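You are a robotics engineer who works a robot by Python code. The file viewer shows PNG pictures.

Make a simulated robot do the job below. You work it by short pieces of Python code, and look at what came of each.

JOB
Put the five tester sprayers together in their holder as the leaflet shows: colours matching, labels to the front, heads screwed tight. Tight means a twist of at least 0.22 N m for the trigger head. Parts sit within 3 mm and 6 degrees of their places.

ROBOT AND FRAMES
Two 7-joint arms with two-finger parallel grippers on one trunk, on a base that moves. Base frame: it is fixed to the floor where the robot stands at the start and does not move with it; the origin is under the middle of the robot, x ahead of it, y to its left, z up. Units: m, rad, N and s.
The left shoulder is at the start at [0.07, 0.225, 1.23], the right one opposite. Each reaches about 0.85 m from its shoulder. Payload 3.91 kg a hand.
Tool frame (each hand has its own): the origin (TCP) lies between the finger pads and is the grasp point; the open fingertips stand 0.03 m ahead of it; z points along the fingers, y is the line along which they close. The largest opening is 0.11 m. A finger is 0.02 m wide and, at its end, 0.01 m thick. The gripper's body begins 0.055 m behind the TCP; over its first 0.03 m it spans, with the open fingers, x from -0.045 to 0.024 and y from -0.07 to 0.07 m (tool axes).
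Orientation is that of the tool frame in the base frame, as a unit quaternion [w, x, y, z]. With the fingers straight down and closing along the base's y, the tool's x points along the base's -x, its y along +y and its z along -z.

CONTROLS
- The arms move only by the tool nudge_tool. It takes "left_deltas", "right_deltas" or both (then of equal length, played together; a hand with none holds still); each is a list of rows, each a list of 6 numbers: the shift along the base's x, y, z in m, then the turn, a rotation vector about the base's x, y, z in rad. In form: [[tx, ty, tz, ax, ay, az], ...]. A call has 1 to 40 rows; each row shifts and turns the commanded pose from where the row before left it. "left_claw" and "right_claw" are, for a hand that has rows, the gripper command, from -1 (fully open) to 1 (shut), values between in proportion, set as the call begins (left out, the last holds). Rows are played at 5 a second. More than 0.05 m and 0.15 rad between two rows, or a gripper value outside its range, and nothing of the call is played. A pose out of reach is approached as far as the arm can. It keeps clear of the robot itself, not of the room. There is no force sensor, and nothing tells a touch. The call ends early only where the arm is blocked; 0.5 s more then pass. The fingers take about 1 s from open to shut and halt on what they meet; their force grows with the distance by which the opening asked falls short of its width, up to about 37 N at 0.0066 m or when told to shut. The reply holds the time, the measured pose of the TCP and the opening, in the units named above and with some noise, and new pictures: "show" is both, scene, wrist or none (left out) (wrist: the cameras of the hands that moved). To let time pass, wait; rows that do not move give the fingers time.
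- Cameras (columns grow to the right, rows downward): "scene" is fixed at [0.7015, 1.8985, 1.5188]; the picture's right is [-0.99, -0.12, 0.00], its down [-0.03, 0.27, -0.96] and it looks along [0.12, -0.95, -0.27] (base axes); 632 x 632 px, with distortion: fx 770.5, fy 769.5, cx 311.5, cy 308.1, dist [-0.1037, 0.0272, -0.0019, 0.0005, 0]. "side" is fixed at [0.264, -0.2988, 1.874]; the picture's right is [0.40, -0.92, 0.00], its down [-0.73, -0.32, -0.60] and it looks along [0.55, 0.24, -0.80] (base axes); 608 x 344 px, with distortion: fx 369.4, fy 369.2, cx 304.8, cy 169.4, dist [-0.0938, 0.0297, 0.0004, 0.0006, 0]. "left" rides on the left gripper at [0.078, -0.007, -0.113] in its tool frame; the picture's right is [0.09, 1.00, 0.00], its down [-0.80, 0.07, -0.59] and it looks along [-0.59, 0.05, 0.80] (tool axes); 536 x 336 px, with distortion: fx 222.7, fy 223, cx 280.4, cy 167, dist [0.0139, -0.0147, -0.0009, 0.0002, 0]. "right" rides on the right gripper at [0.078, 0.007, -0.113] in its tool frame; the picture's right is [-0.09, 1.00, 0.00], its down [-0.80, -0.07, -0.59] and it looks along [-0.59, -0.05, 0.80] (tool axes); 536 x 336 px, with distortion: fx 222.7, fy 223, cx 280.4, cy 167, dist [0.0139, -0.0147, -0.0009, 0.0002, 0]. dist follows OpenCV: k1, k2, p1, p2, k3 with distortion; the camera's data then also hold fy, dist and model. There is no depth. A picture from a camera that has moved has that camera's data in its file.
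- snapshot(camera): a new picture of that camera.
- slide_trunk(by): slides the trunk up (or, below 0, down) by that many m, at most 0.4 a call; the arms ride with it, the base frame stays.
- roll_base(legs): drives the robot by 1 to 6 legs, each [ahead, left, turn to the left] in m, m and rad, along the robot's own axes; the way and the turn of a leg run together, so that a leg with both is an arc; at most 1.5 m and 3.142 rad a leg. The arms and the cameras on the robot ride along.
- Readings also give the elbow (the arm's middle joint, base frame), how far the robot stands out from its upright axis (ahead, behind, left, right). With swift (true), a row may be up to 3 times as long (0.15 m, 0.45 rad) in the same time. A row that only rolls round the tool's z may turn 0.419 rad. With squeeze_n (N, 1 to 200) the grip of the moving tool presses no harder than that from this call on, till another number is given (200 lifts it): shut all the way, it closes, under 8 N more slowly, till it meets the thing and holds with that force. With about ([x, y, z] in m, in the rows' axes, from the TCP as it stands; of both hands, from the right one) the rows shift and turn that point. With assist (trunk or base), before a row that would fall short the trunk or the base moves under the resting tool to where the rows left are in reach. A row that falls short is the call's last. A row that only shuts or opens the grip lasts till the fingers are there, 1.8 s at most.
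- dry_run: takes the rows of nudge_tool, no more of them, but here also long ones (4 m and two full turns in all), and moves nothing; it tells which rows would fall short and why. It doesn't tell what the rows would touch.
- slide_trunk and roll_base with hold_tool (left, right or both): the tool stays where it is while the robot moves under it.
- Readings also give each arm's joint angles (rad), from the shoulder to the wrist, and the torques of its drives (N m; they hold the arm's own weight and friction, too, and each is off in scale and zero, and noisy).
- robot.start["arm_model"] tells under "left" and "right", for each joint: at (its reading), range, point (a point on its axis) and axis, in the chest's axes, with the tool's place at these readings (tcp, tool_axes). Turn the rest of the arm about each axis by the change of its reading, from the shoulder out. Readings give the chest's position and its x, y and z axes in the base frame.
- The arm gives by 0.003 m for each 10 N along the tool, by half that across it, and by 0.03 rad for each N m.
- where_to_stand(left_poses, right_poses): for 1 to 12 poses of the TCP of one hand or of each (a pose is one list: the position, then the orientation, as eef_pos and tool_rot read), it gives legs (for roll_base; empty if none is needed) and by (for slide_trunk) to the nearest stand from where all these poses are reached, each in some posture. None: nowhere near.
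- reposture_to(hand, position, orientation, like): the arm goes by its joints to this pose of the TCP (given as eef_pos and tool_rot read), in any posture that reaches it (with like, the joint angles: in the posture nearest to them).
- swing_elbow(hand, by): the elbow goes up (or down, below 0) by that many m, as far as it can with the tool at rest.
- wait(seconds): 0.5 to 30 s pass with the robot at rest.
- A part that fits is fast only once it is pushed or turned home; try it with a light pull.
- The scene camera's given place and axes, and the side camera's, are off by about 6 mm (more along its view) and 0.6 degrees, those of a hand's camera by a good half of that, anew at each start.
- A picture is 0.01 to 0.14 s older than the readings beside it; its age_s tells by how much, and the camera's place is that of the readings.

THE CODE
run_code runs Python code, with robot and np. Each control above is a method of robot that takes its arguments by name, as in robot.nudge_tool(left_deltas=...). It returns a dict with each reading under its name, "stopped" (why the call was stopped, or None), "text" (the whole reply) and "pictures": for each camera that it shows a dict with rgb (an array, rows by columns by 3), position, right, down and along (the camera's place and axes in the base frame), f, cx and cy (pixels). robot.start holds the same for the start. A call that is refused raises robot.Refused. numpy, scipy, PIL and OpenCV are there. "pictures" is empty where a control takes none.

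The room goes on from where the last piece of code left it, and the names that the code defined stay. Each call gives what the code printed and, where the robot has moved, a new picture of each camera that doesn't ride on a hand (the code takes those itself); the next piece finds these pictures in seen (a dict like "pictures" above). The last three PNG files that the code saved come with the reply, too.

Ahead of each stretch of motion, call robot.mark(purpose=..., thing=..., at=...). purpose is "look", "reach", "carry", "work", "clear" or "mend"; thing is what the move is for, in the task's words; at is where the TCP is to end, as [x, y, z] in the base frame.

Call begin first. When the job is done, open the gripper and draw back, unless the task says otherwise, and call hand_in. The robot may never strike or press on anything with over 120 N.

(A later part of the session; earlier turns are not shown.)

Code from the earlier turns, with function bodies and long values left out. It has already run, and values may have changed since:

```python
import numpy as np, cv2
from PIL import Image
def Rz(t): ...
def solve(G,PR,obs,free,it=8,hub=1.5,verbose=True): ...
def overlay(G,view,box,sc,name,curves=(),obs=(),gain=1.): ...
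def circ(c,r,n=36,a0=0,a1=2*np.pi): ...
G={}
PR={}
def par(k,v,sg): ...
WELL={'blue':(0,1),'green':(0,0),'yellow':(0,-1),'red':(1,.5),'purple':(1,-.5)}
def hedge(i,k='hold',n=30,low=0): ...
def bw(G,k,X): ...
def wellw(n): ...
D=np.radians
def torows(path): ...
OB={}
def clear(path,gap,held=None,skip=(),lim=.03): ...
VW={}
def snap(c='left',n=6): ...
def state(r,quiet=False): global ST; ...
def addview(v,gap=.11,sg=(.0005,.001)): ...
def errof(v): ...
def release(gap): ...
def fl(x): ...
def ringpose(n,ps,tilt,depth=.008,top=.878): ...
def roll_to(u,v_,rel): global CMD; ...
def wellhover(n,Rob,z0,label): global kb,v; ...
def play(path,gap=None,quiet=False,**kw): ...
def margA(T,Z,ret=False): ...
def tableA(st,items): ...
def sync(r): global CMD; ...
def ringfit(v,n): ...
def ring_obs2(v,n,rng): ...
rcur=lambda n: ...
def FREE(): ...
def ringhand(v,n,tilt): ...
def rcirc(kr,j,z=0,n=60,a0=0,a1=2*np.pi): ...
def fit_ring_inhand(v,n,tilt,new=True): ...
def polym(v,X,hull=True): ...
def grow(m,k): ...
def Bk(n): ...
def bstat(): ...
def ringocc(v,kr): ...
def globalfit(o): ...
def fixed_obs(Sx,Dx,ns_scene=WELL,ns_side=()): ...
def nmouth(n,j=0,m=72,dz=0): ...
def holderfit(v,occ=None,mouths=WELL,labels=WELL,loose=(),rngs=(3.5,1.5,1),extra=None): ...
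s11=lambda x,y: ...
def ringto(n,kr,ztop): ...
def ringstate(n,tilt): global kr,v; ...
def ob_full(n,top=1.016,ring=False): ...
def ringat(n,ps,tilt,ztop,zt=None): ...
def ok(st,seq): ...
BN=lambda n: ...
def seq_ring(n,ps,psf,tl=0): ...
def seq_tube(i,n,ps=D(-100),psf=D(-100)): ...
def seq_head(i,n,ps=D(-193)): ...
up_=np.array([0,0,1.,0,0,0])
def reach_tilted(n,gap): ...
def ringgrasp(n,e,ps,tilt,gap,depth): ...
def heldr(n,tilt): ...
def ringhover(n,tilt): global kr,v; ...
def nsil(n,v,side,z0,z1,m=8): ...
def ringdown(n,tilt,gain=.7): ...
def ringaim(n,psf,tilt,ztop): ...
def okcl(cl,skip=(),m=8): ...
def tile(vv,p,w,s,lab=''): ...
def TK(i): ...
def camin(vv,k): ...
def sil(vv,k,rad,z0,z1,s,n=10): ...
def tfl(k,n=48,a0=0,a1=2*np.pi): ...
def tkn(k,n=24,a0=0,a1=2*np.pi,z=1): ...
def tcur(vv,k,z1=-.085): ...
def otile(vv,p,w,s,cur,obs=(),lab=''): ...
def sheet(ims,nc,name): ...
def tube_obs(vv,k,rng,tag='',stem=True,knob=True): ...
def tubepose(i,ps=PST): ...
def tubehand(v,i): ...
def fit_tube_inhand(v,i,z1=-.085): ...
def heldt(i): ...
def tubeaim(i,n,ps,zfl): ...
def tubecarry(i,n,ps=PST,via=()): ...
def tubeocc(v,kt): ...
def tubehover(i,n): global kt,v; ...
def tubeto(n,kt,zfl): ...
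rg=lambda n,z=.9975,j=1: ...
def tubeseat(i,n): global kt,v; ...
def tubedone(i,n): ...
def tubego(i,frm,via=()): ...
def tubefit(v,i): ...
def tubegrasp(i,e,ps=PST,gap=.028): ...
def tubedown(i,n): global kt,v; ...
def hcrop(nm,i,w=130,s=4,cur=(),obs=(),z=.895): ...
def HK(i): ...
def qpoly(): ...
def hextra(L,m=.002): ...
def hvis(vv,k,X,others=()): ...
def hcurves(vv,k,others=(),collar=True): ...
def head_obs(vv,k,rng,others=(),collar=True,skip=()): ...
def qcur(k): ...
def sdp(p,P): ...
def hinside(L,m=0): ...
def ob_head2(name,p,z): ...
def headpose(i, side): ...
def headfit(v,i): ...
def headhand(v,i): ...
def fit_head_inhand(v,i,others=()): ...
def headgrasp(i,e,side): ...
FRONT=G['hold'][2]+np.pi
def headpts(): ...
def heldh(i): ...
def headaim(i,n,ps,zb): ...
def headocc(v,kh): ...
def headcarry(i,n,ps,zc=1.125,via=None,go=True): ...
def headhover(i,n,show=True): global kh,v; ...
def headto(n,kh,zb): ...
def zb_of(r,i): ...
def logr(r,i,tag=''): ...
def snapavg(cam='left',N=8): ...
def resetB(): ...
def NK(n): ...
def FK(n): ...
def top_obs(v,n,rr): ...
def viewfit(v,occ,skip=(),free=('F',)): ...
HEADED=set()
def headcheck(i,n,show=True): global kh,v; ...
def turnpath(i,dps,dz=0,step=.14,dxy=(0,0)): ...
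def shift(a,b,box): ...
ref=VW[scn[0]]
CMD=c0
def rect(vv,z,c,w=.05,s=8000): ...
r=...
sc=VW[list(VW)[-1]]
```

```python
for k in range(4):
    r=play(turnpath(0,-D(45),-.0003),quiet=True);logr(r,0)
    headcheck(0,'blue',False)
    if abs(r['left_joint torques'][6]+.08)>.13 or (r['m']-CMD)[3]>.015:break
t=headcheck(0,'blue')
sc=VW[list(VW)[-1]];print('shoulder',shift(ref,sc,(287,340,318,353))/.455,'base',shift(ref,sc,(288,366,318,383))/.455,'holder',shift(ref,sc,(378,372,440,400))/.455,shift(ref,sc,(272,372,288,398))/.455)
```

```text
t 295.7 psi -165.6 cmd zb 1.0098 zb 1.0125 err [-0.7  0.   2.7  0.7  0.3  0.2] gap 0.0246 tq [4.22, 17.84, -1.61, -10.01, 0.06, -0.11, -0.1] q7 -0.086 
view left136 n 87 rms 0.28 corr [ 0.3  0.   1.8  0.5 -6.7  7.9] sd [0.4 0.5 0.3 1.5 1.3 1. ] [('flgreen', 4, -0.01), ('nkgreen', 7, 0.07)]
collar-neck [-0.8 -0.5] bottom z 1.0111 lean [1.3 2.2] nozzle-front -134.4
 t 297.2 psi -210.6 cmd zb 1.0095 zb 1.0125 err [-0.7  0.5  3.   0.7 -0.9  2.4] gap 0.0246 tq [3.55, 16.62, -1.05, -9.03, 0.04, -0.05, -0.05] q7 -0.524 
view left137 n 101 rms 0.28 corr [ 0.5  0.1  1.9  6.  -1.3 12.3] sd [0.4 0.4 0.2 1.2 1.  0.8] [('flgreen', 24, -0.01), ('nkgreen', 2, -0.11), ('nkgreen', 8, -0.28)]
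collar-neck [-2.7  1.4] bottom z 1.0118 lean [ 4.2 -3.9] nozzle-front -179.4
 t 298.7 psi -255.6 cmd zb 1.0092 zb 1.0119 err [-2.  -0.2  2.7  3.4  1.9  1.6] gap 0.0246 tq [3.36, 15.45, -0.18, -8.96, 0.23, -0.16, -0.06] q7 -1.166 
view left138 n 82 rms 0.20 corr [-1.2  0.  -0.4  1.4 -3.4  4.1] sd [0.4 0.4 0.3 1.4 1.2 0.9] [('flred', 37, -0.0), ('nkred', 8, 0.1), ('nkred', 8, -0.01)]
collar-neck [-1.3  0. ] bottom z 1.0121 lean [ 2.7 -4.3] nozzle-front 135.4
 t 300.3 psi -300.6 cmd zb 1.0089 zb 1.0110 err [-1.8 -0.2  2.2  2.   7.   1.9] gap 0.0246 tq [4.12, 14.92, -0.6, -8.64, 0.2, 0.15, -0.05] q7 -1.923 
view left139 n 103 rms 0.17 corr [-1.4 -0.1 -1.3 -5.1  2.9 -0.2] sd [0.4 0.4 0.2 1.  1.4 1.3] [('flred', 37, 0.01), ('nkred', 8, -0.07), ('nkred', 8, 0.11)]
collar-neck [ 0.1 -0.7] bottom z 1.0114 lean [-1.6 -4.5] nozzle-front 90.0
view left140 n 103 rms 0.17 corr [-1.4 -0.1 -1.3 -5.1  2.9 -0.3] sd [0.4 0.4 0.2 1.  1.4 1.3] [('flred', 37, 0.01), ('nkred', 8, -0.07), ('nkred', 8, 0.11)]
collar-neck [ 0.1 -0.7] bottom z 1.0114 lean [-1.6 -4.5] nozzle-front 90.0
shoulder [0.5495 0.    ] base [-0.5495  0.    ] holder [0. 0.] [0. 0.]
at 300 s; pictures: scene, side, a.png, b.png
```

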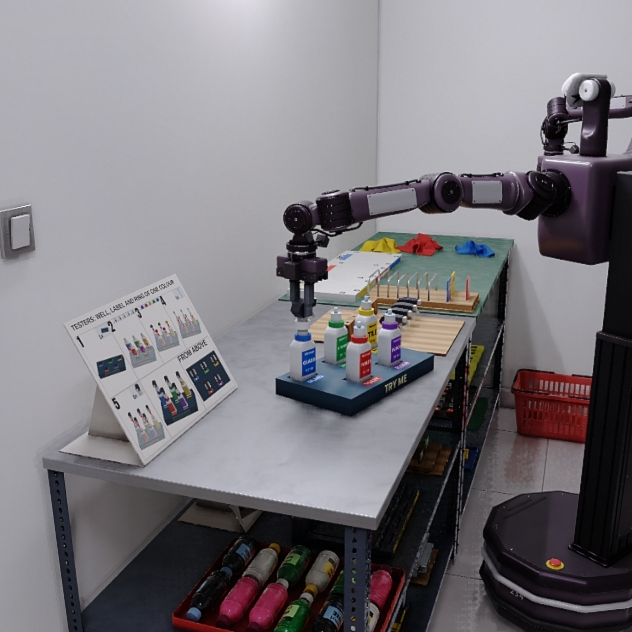

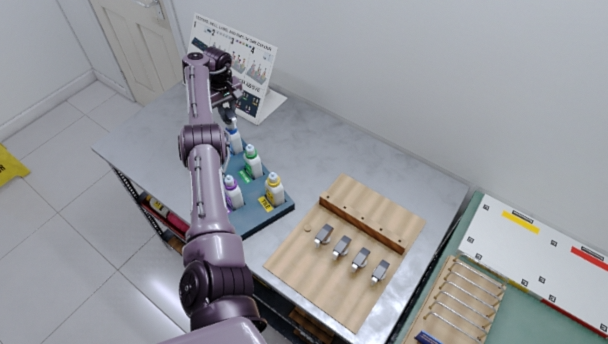

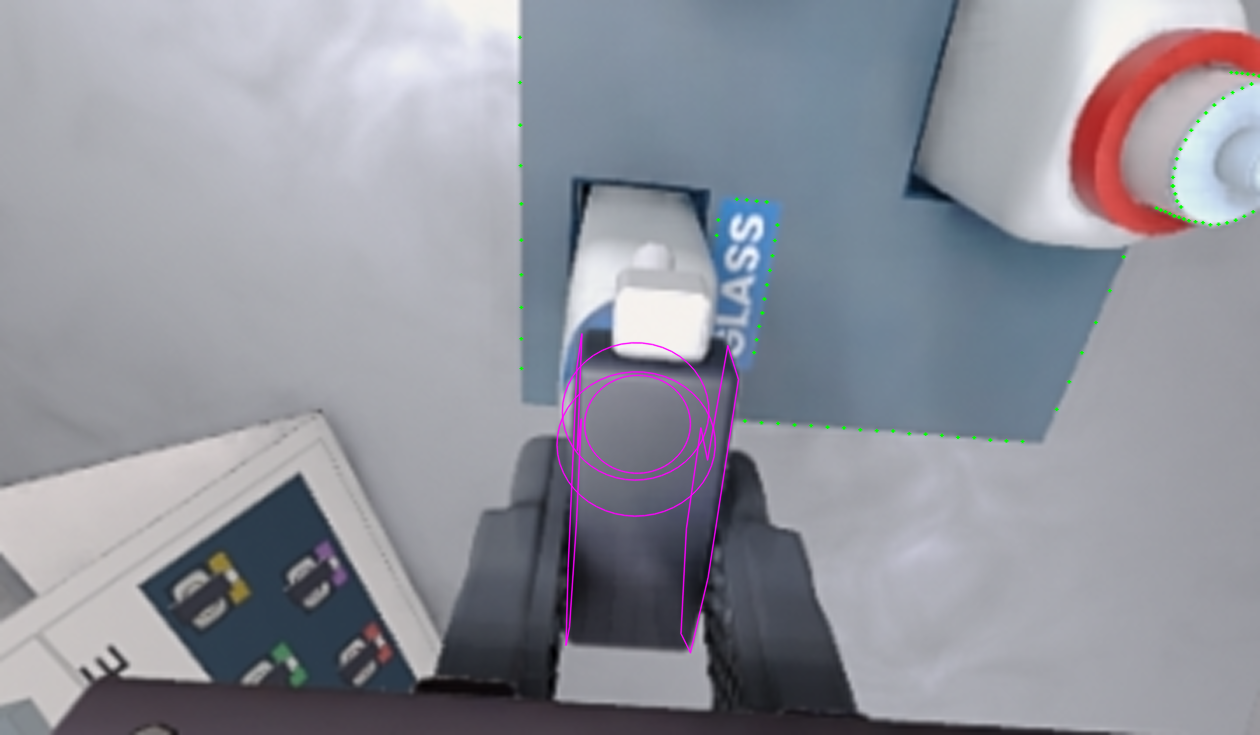

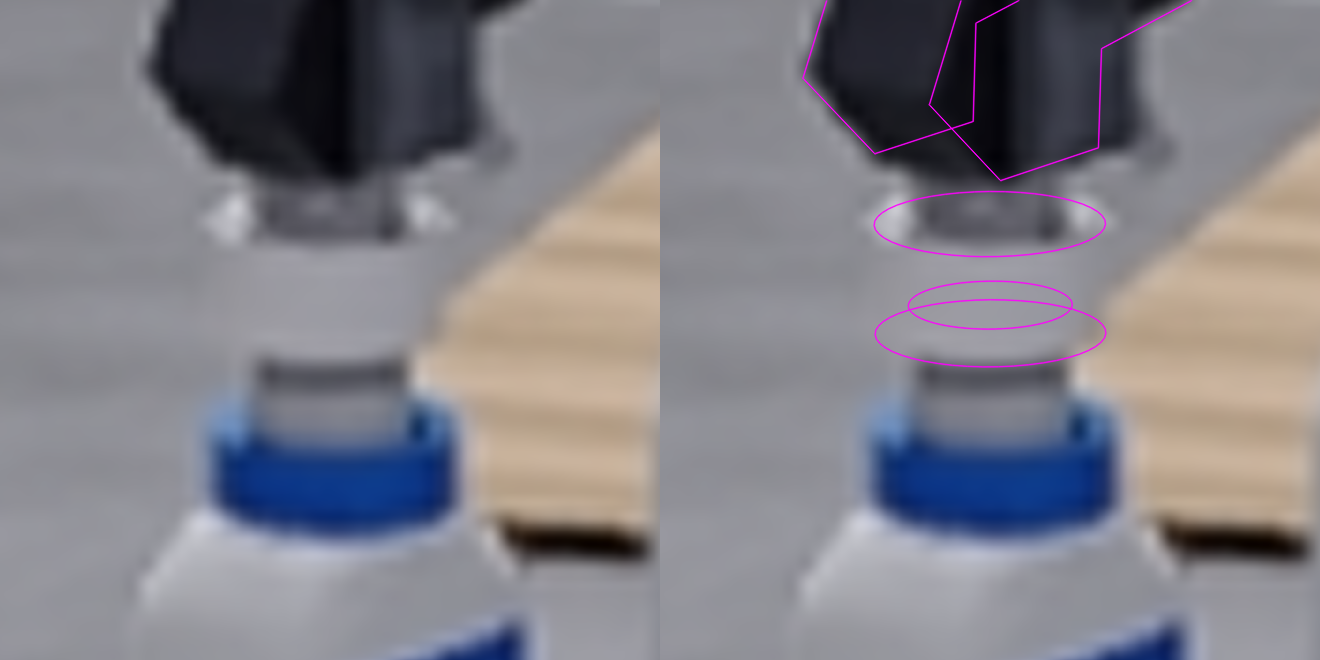

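```python
for a in(45,60,75,90,105,120):
    print(a,robot.dry_run(left_deltas=torows(turnpath(0,-D(a),-.0005)))['text'][:110])
for k in range(3):
    p_=turnpath(0,-D(30),-.00025)
    if 'every' not in robot.dry_run(left_deltas=torows(p_))['text']:print('limit');break
    r=play(p_,quiet=True);logr(r,0)
    if abs(r['left_joint torques'][6]+.08)>.13 or (r['m']-CMD)[3]>.015:break
print(r['left_joint angles'])
t=headcheck(0,'blue')
```

```text
45 every row is in reach
60 every row is in reach
75 left hand would fall short: row 10 (row 10: joint 1, 7 at its end (1 is at the shoulder); short by 0.0 m and 0
90 left hand would fall short: row 10, 11, 12 (row 10: joint 1, 7 at its end (1 is at the shoulder); short by 0.0
105 left hand would fall short: row 10, 11, 12, 13, 14 (row 10: joint 1, 7 at its end (1 is at the shoulder); shor
120 left hand would fall short: row 9, 10, 11, 12, 13, 14, 15 (row 9: joint 1, 7 at its end (1 is at the shoulder)
 t 301.4 psi -330.6 cmd zb 1.0086 zb 1.0108 err [-0.5 -0.3  2.2 -0.5  5.3  5.3] gap 0.0246 tq [3.57, 14.33, -0.5, -8.07, 0.17, 0.14, -0.12] q7 -2.461 
 t 302.6 psi -360.6 cmd zb 1.0084 zb 1.0110 err [-0.8 -0.7  2.6  0.2  5.   8. ] gap 0.0246 tq [3.56, 12.81, -0.62, -7.75, 0.24, 0.28, -0.07] q7 -2.941 
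limit
[-0.81, 1.751, -0.911, 0.25, 0.871, 1.363, -2.941]
view left142 n 75 rms 0.28 corr [-1.  -0.4 -0.7 -0.1  0.2  7.6] sd [0.5 0.4 0.4 1.5 1.5 1.2] [('flgreen', 12, -0.09), ('nkgreen', 7, -0.07)]
collar-neck [-0.9 -0.6] bottom z 1.0113 lean [-7.2 -3.5] nozzle-front 30.3
at 303 s; pictures: scene, side, a.png, b.png
```

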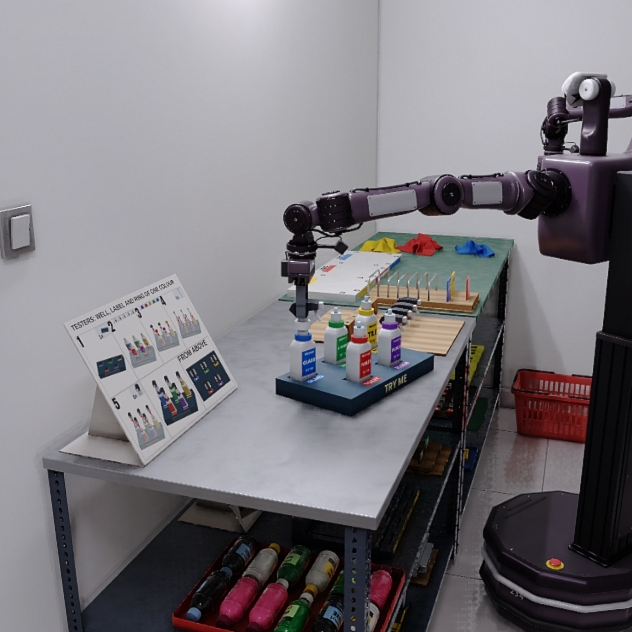

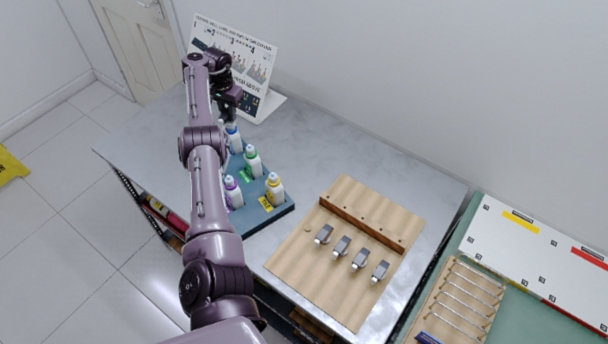

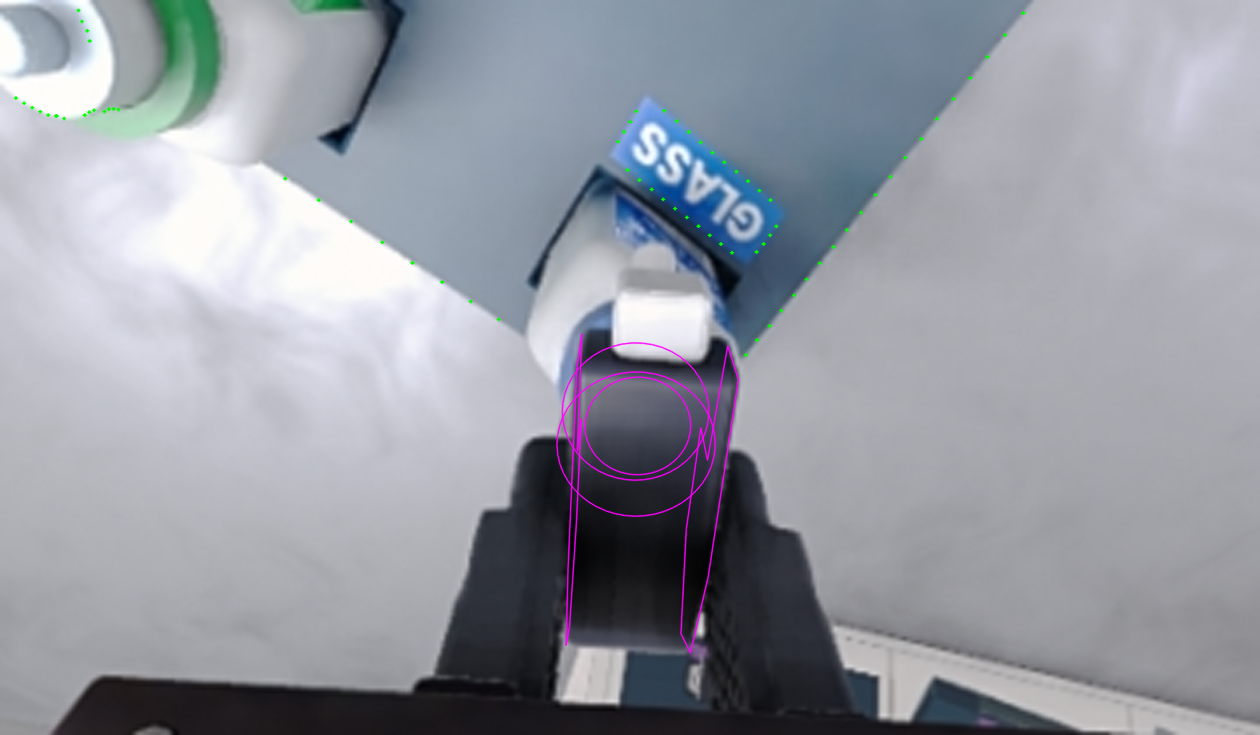

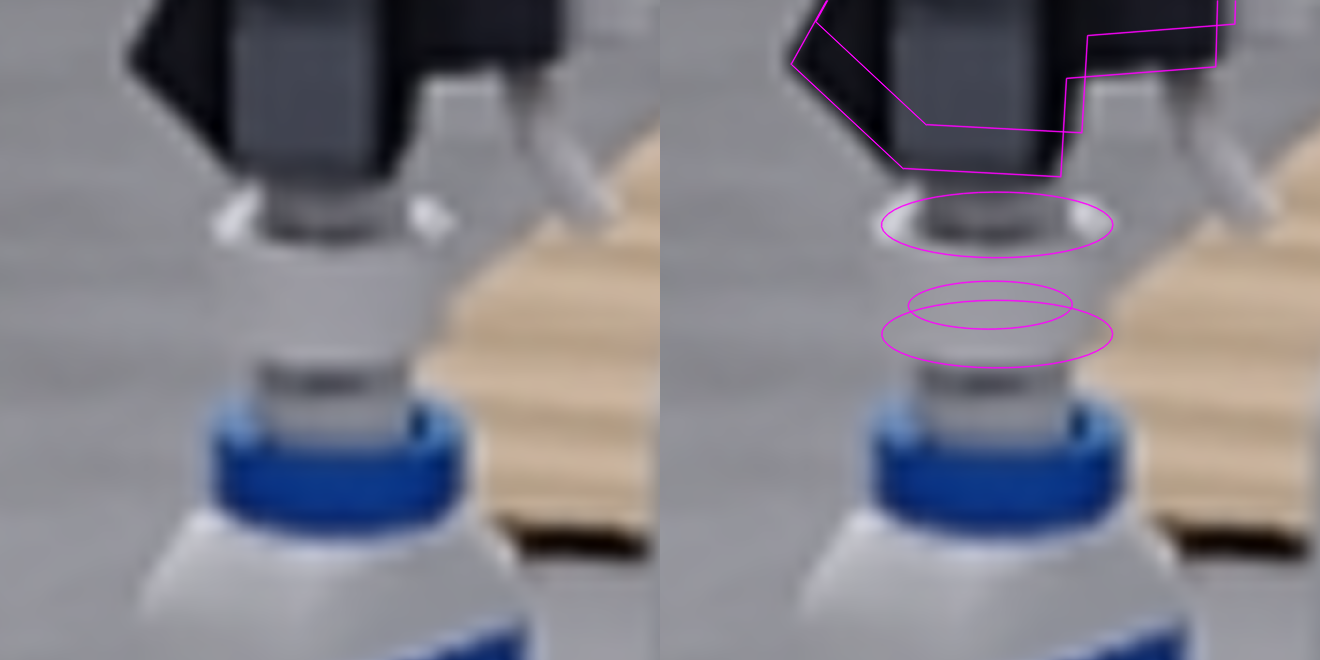

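```python
ims=[]
for nm in('left101','left127','left130','left142'):
    ims.append(cv2.resize(VW[nm].rgb[110:260,386:536] if nm!='left142' else VW[nm].rgb[150:300,330:480],None,fx=5,fy=5,interpolation=cv2.INTER_CUBIC))
sheet(ims,2,'a.png')
```

```text
at 303 s; pictures: a.png
```

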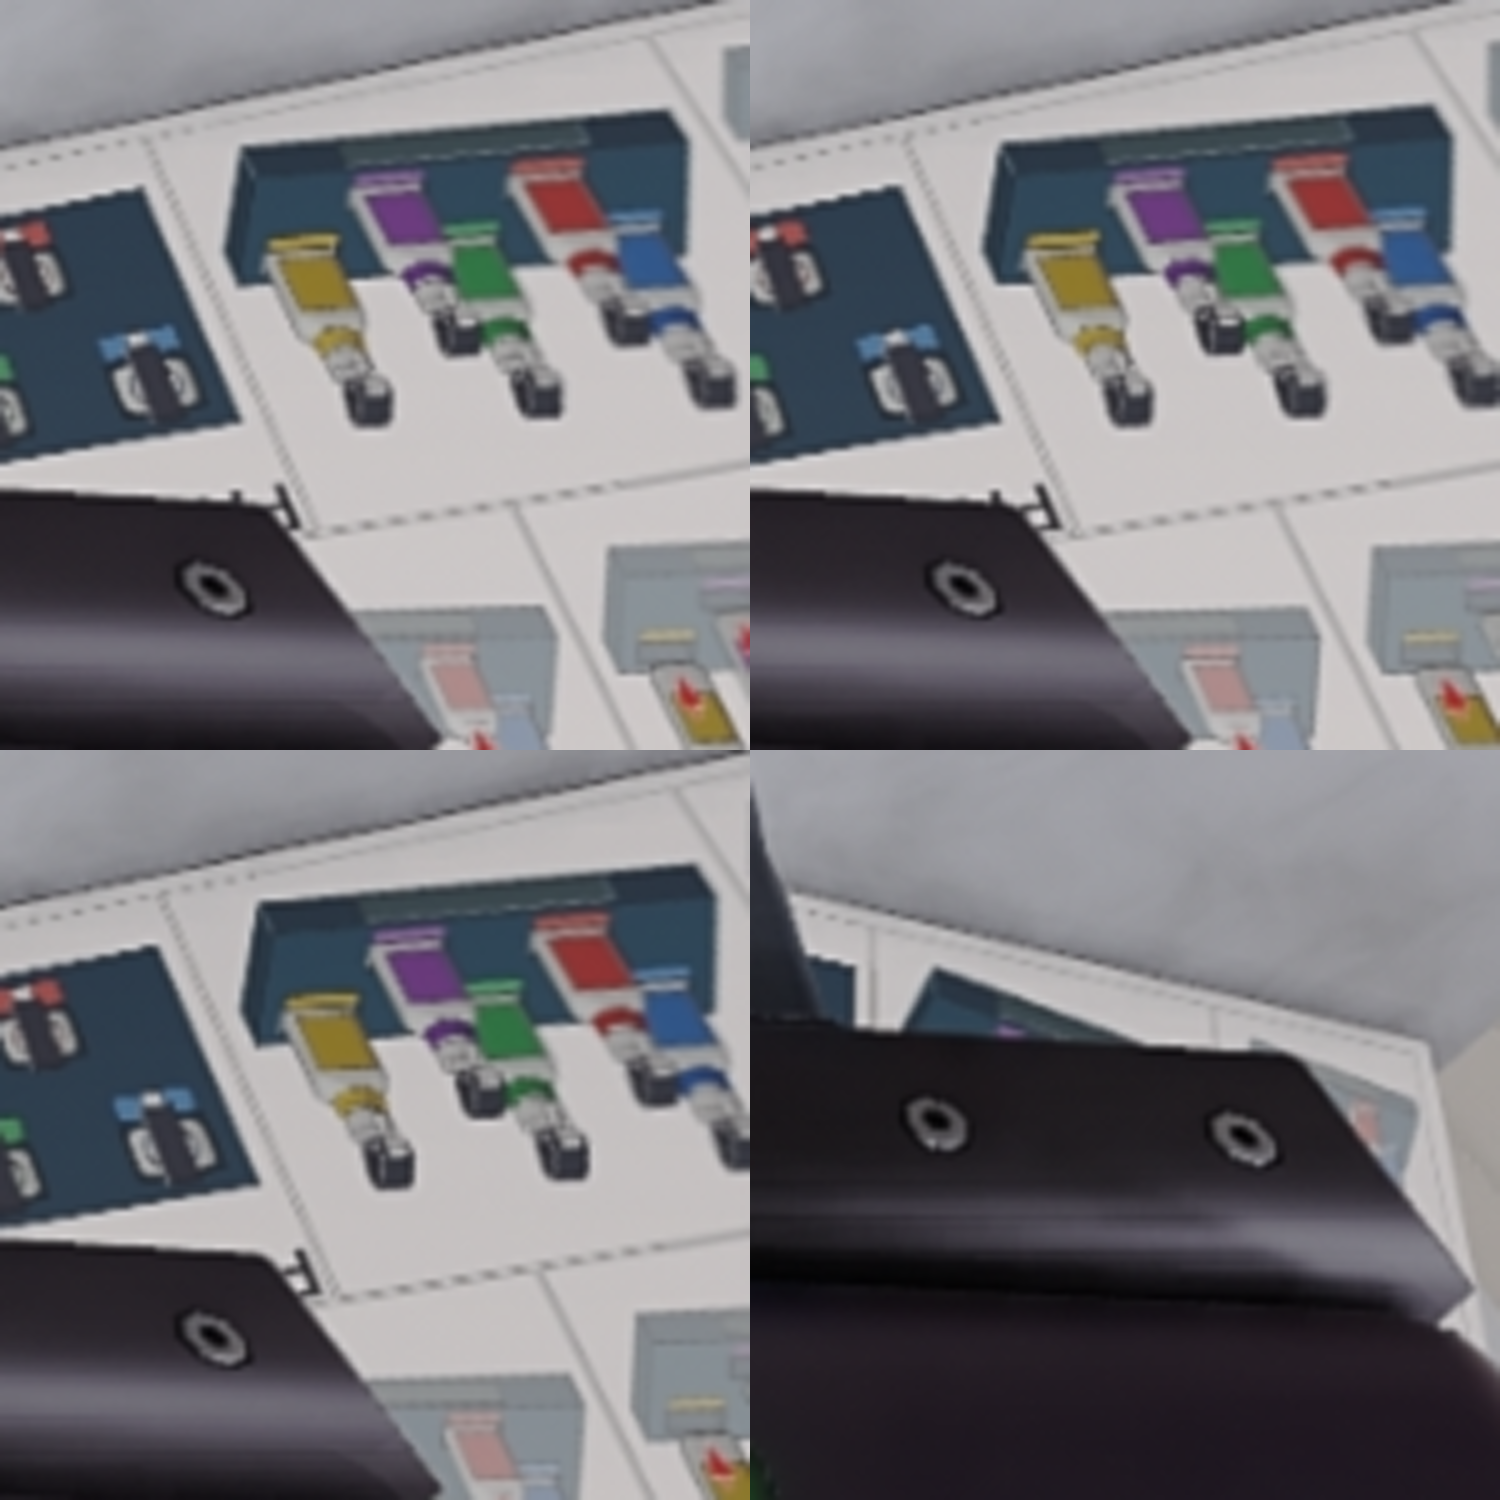

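```python
def und(vv,box,s):
    x0,y0,x1,y1=box;return cv2.resize(vv.rgb[y0:y1,x0:x1],None,fx=s,fy=s,interpolation=cv2.INTER_LANCZOS4)
LB=(426,125,536,203);LS=14
Image.fromarray(und(VW['left127'],LB,LS)).save('a.png')
print({k:(G[k]*1000).round(1) for k in G if k.startswith(('h','w','s','lab','bl')) and not k.startswith(('hp','hh','hd'))})
```

```text
{'hold': array([ 811.8,  179.5, -533.1]), 'hz': array([897.1]), 'wrow': array([ 65. , -44.9, 129.7]), 'wdim': array([21., 29.]), 'lab': array([22.2, 41.5, 99.6]), 'strip': array([-26.9, -47.1,  29.1]), 'hole0': array([ 861.3, -117.5]), 'hole1': array([ 847.3, -178.3]), 'hole2': array([ 833.6, -240.3]), 'hole3': array([ 819.7, -301.5]), 'hole4': array([ 805.5, -363.1]), 'stripz': array([0.7]), 'hwid': array([11.5]), 'wz': array([863.8])}
at 303 s; pictures: a.png
```

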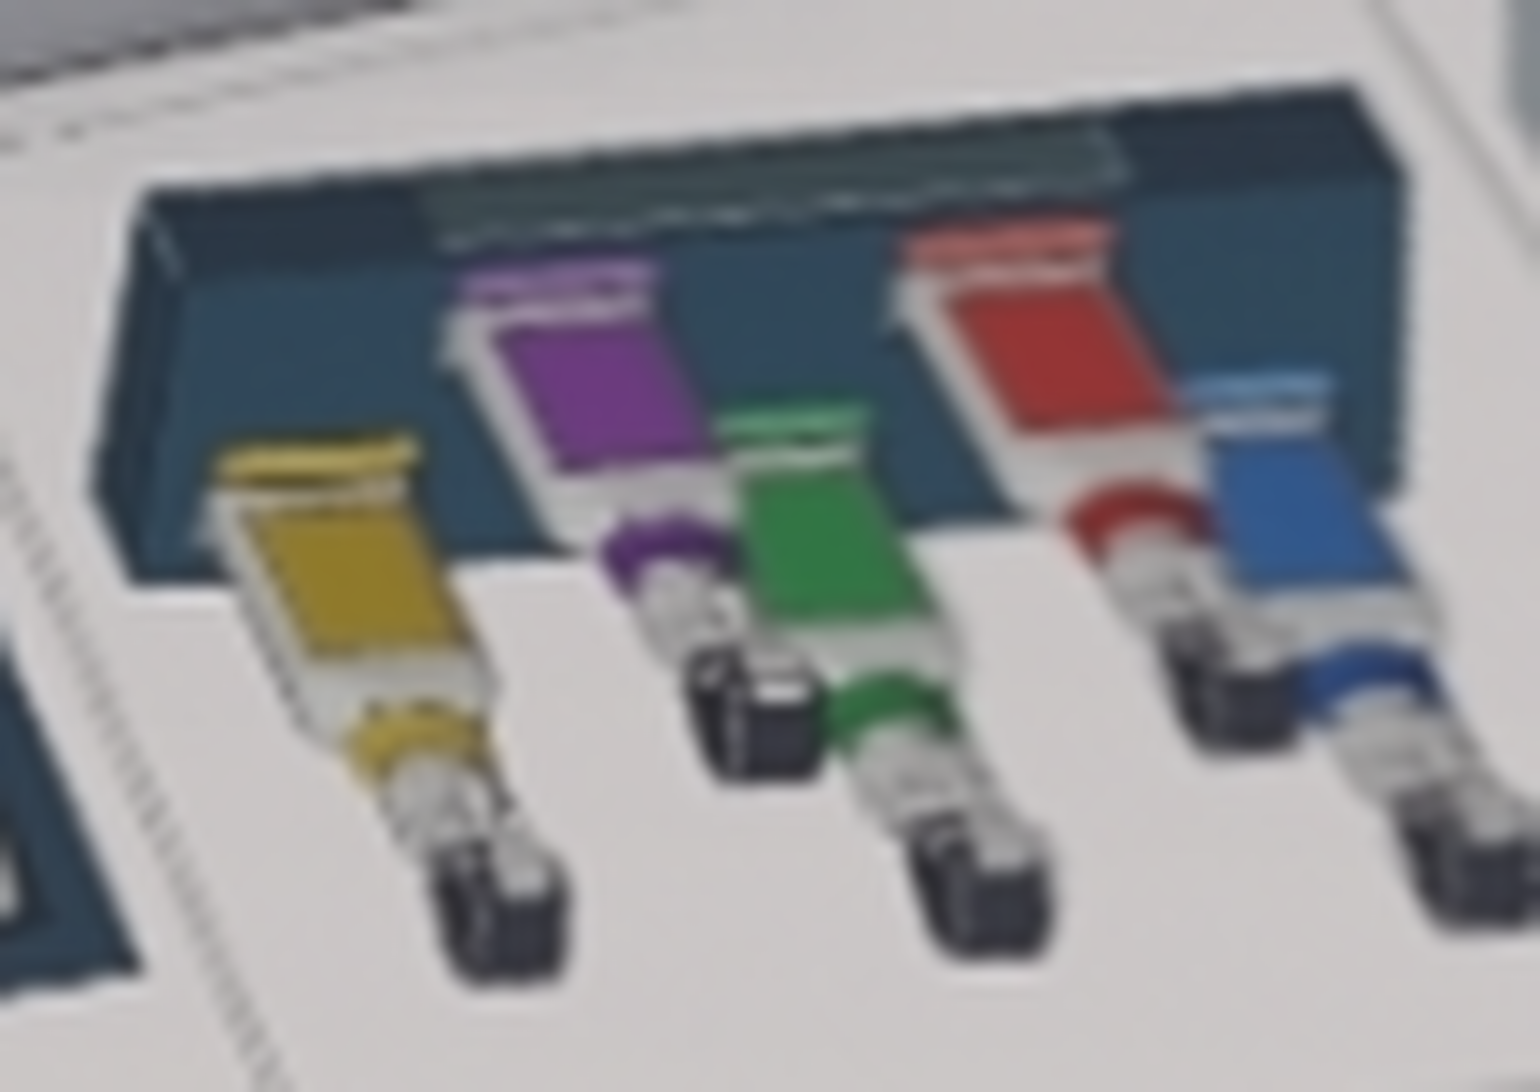

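```python
hc=np.array([hedge(i)(G)[0] for i in range(4)]);he=[hedge(i)(G) for i in range(4)]
def inter(a,b):
    p,d=a[0,:2],a[-1,:2]-a[0,:2];q,e_=b[0,:2],b[-1,:2]-b[0,:2];s=np.linalg.solve(np.c_[d,-e_],q-p);return p+s[0]*d
Rh=Rz(G['hold'][2])[:2,:2];cs_=np.array([inter(he[i],he[(i+1)%4]) for i in range(4)]);L=(cs_-G['hold'][:2])@Rh;print(L,G['bdim'])
hx,hy=np.abs(L).mean(0);zt=G['hz'][0];ztab=.858
def H3(x,y,z):return np.r_[Rh@[x,y]+G['hold'][:2],z]
pts=[(H3(-hx,-hy,zt),(182,276)),(H3(-hx,hy,zt),(1408,176)),(H3(hx,-hy,zt),(135,585)),(H3(hx,hy,zt),(1402,500))]
w,z0,z1=G['lab'];d=G['bdim'][0]
def LP(n,s,z):return np.r_[wellw(n)[:2]+Rh@[-d,s*w],G['wz'][0]+z]
for n_,c in {'yellow':[(248,516),(407,505),(308,660),(473,646)],'purple':[(490,332),(652,322),(553,474),(718,462)],'red':[(940,294),(1108,282),(1014,436),(1182,422)],'green':[None,(864,468),(775,628),(938,616)],'blue':[None,(1332,435),(1244,592),(1414,582)]}.items():
    for (s,z),q in zip([(-1,z0),(1,z0),(-1,z1),(1,z1)],c):
        if q:pts.append((LP(n_,s,z),q))
X=np.array([p for p,q in pts]);U=np.array([q for p,q in pts],float);X0=X.mean(0)
from scipy.optimize import least_squares
def prj(P,X):
    Y=(X-X0)*10;h=np.c_[Y,np.ones(len(Y))];den=1+Y@P[8:11];return np.c_[h@P[:4]/den,h@P[4:8]/den]
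s_=least_squares(lambda P:(prj(P,X)-U).ravel(),np.r_[np.zeros(3),700,np.zeros(3),500,0,0,0]);P=s_.x;print('rms',np.sqrt(np.mean(s_.fun**2)))
out=[]
for zb in(1.0085,1.000):
    im=und(VW['left127'],LB,LS).copy()
    for n_ in WELL:
        c=wellw(n_)[:2];k=lambda G,Y,c=c:np.array(Y)@Rz(FRONT).T+[*c,zb]
        cur=[f(G) for f in qcur(k)]+[circ([*c,z],.019,40) for z in(.9855,.9975)]
        for j,Y in enumerate(cur):cv2.polylines(im,[np.int32(prj(P,Y)*16)],False,(255,0,255) if j<4 else (0,255,255),1,cv2.LINE_AA,4)
    out.append(im[600:1020,250:1540])
Image.fromarray(np.vstack(out)).save('a.png')
```

```text
[[-0.1049  0.1796]
 [-0.1049 -0.1796]
 [ 0.1049 -0.1796]
 [ 0.1049  0.1796]] [0.0192 0.0267 0.0075]
rms 3.682122001941516
at 303 s; pictures: a.png
```

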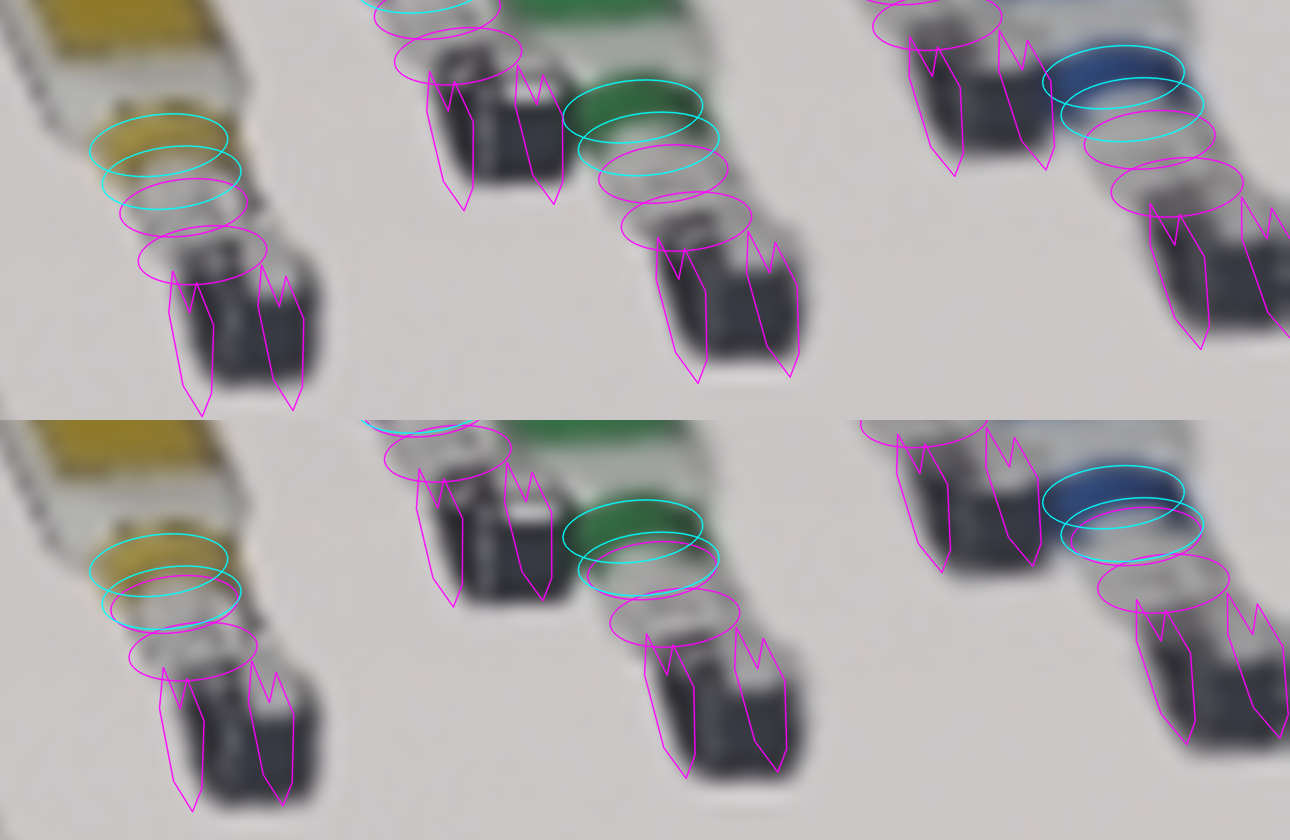

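```python
s0=snap('scene')
robot.mark(purpose='work',thing='trigger head',at=fl(CMD+up_*.006))
r=play(np.array([CMD,CMD+up_*.003,CMD+up_*.006]),quiet=True);logr(r,0)
sc=snap('scene');print('head',shift(s0,sc,(288,308,318,322))/.455,'ring',shift(s0,sc,(291,333,313,344))/.455,'label',shift(s0,sc,(300,348,318,368))/.455)
sheet([tile(s0,(303,345),76,8),tile(sc,(303,345),76,8)],2,'a.png')
```

```text
t 303.4 psi -360.6 cmd zb 1.0144 zb 1.0128 err [-2.  -0.  -1.5  0.4  2.   3.4] gap 0.0246 tq [4.89, 16.79, -0.56, -11.93, 0.0, 0.22, -0.09] q7 -2.943 
head [-0.8242 -1.9231] ring [-0.5495 -1.6484] label [ 0.     -1.9231]
at 303 s; pictures: scene, side, a.png
```

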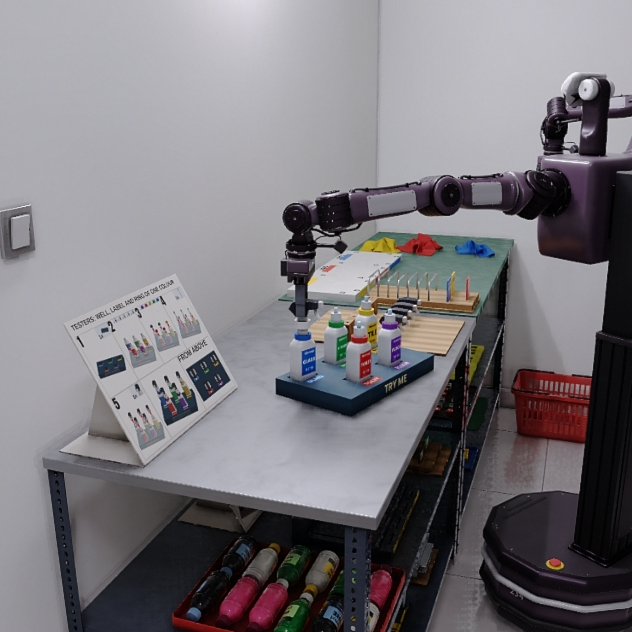

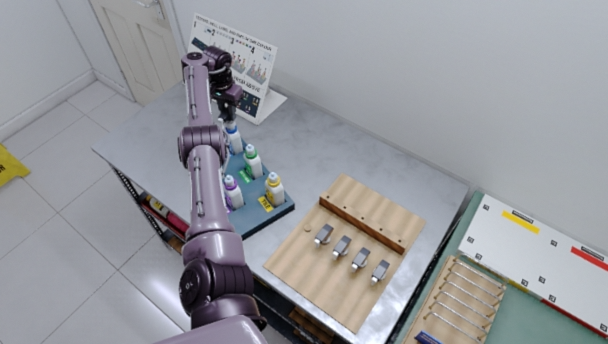

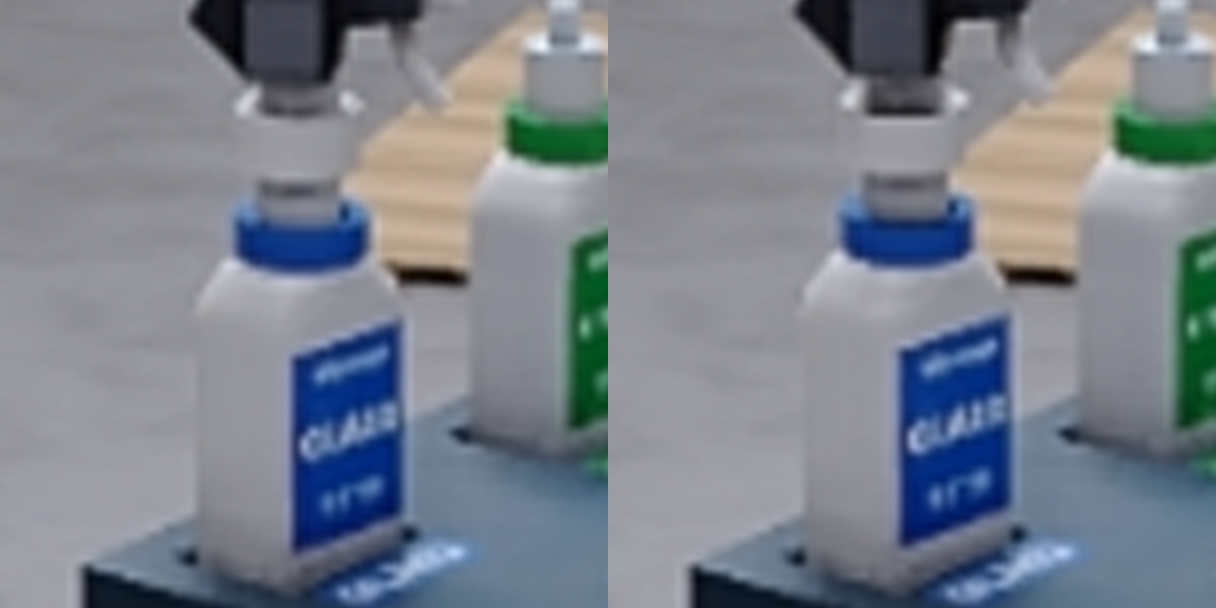

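```python
def rollpath(dps,step=.40,start=None):
    c=CMD.copy() if start is None else start.copy();n=int(np.ceil(abs(dps)/step));w=np.ones(n+2);w[[0,-1]]=.5;w=w[1:-1] if False else w
    n=int(np.ceil(abs(dps)/step))+1;w=np.ones(n);w[[0,-1]]=.5;s=np.r_[0,np.cumsum(w)]/w.sum()
    out=np.tile(c,(len(s),1));out[:,3]+=dps*s;return out
c=CMD.copy();c[4:]=0;c[2]=1.0105+G['ih0'][2];c[:2]=BN('blue')+[.0005,.0003]
print(CMD,c)
p_=rollpath(2*np.pi,start=c)
print(robot.dry_run(left_deltas=torows(np.vstack([CMD,p_])))['text'][:300])
print(np.round(torows(p_)[3],5),len(p_))
OBs=dict(OB);ob_head2('Hblue',[*BN('blue'),FRONT+D(30)],1.011)
print(clear(rollpath(2*np.pi,.1,c),.11),clear(rollpath(2*np.pi,.1,c),.104));OB.pop('Hblue')
```

```text
[ 0.9341  0.2586  1.0782 -6.2937  0.002   0.    ] [ 0.9337  0.2581  1.0743 -6.2937  0.      0.    ]
every row is in reach
[0.     0.     0.     0.     0.     0.3927] 18
{'Hblue': 8} {'Hblue': 5}
at 303 s; pictures: scene, side
```

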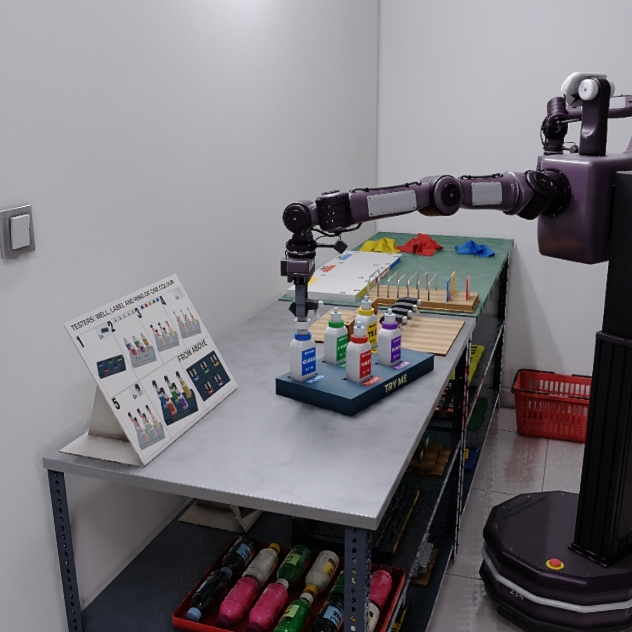

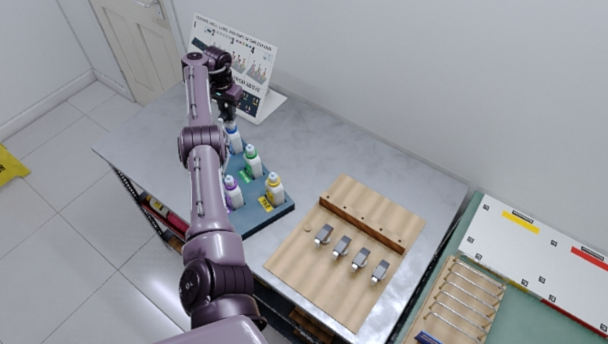

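```python
v=snap();addview(v,ST['left_finger_gap'],(.001,.002));kh=headhand(v,0)
nz=lambda G:bw(G,kh,[[.034,0,.048],[.046,0,.048],[.046,0,.062],[.034,0,.062]])
tg_=lambda G:bw(G,kh,[[.022,0,.047],[.032,0,.011],[.040,0,.013],[.030,0,.047]])
pp=sc.proj(G,bw(G,kh,[[0.01,0,.035]]))[0]
sheet([otile(sc,pp,50,14,[]),otile(sc,pp,50,14,qcur(kh)+[nz,tg_])],2,'a.png')
```

```text
at 303 s; pictures: a.png
```

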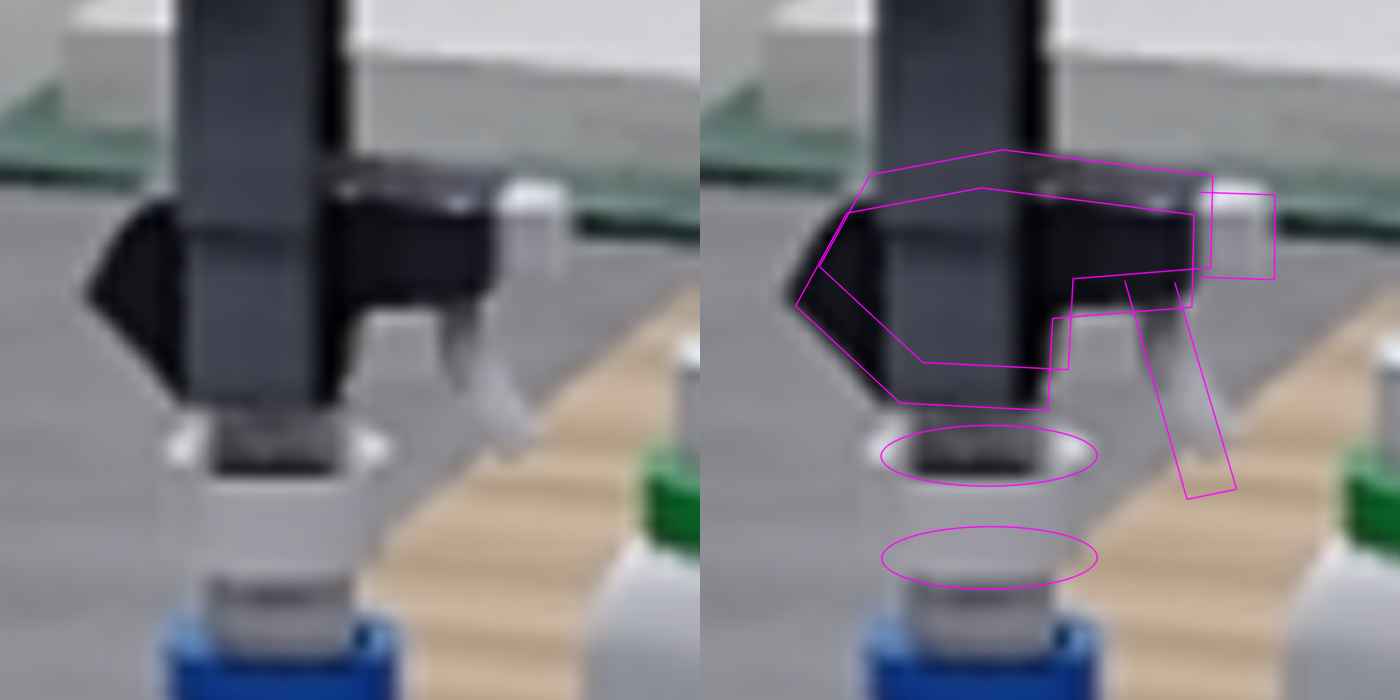

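```python
robot.mark(purpose='work',thing='trigger head',at=fl(c))
r=play(np.array([CMD,c]),quiet=True);logr(r,0)
release(.11)
r=play(rollpath(2*np.pi,.32))
par('ZB',[1.011],[.001])
for n_ in WELL:par('on_'+n_,[*BN(n_),FRONT,1.011],[.002,.002,.05,.001])
def ONK(n):return lambda G,X:np.array(X)@Rz(G['on_'+n][2]).T+[G['on_'+n][0],G['on_'+n][1],G['on_'+n][3]]
def onfit(n,yaw,zb,show=True,viewtoo=True):
    global v
    v=snap();addview(v,ST['left_finger_gap'],(.001,.002));k='on_'+n;par(k,[*BN(n),yaw,zb],[.002,.002,.05,.0008])
    oc=headocc(v,ONK(n))
    for m in HEADED:oc|=headocc(v,ONK(m))
    o=viewfit(v,oc,skip=(n,))
    for rr in(3,1.5,1):oh=head_obs(v,ONK(n),rr);solve(G,PR,oh,[k],verbose=False)
    p=G[k];print('head-neck',((p[:2]-BN(n))*1000).round(1),'zb %.4f'%p[3],'nozzle-front %.1f'%np.degrees((p[2]-FRONT+np.pi)%(2*np.pi)-np.pi),'hand err',(errof(v)*1000).round(1),'n',sum(len(x.uv) for x in oh))
    if show:overlay(G,v,(100,0,460,210),3.5,'a.png',qcur(ONK(n)),o+oh)
    return p.copy()
p=onfit('blue',FRONT+D(30),1.011)
```

```text
t 303.9 psi -360.6 cmd zb 1.0105 zb 1.0103 err [ 0.5  0.7 -0.2 -0.5  4.6  4.1] gap 0.0246 tq [3.44, 15.28, -0.94, -10.54, 0.11, 0.17, -0.07] q7 -2.944 
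open 0.1099 t 305.2
t 309.8 rows 21 stop None gap 0.1099 err [-0.9  0.2  0.2  2.3 -1.5  0.9] chest z 1.2791
  q [-0.869, 1.883, -0.494, 0.391, -0.771, 1.311, 1.894] tq [6.8, 15.53, -1.37, -11.59, -0.05, 0.09, -0.06]
view left147 n 79 rms 0.17 corr [-0.7 -0.7  0.5 -0.8  3.2 -5.2] sd [0.5 0.4 0.4 1.5 1.6 1.2] [('flgreen', 25, -0.01), ('nkgreen', 2, -0.05)]
head-neck [-1.   0.4] zb 1.0122 nozzle-front 30.2 hand err [-1.4 -1.3  0.3 -4.1 -2.   2.4] n 124
at 310 s; pictures: scene, side, a.png
```

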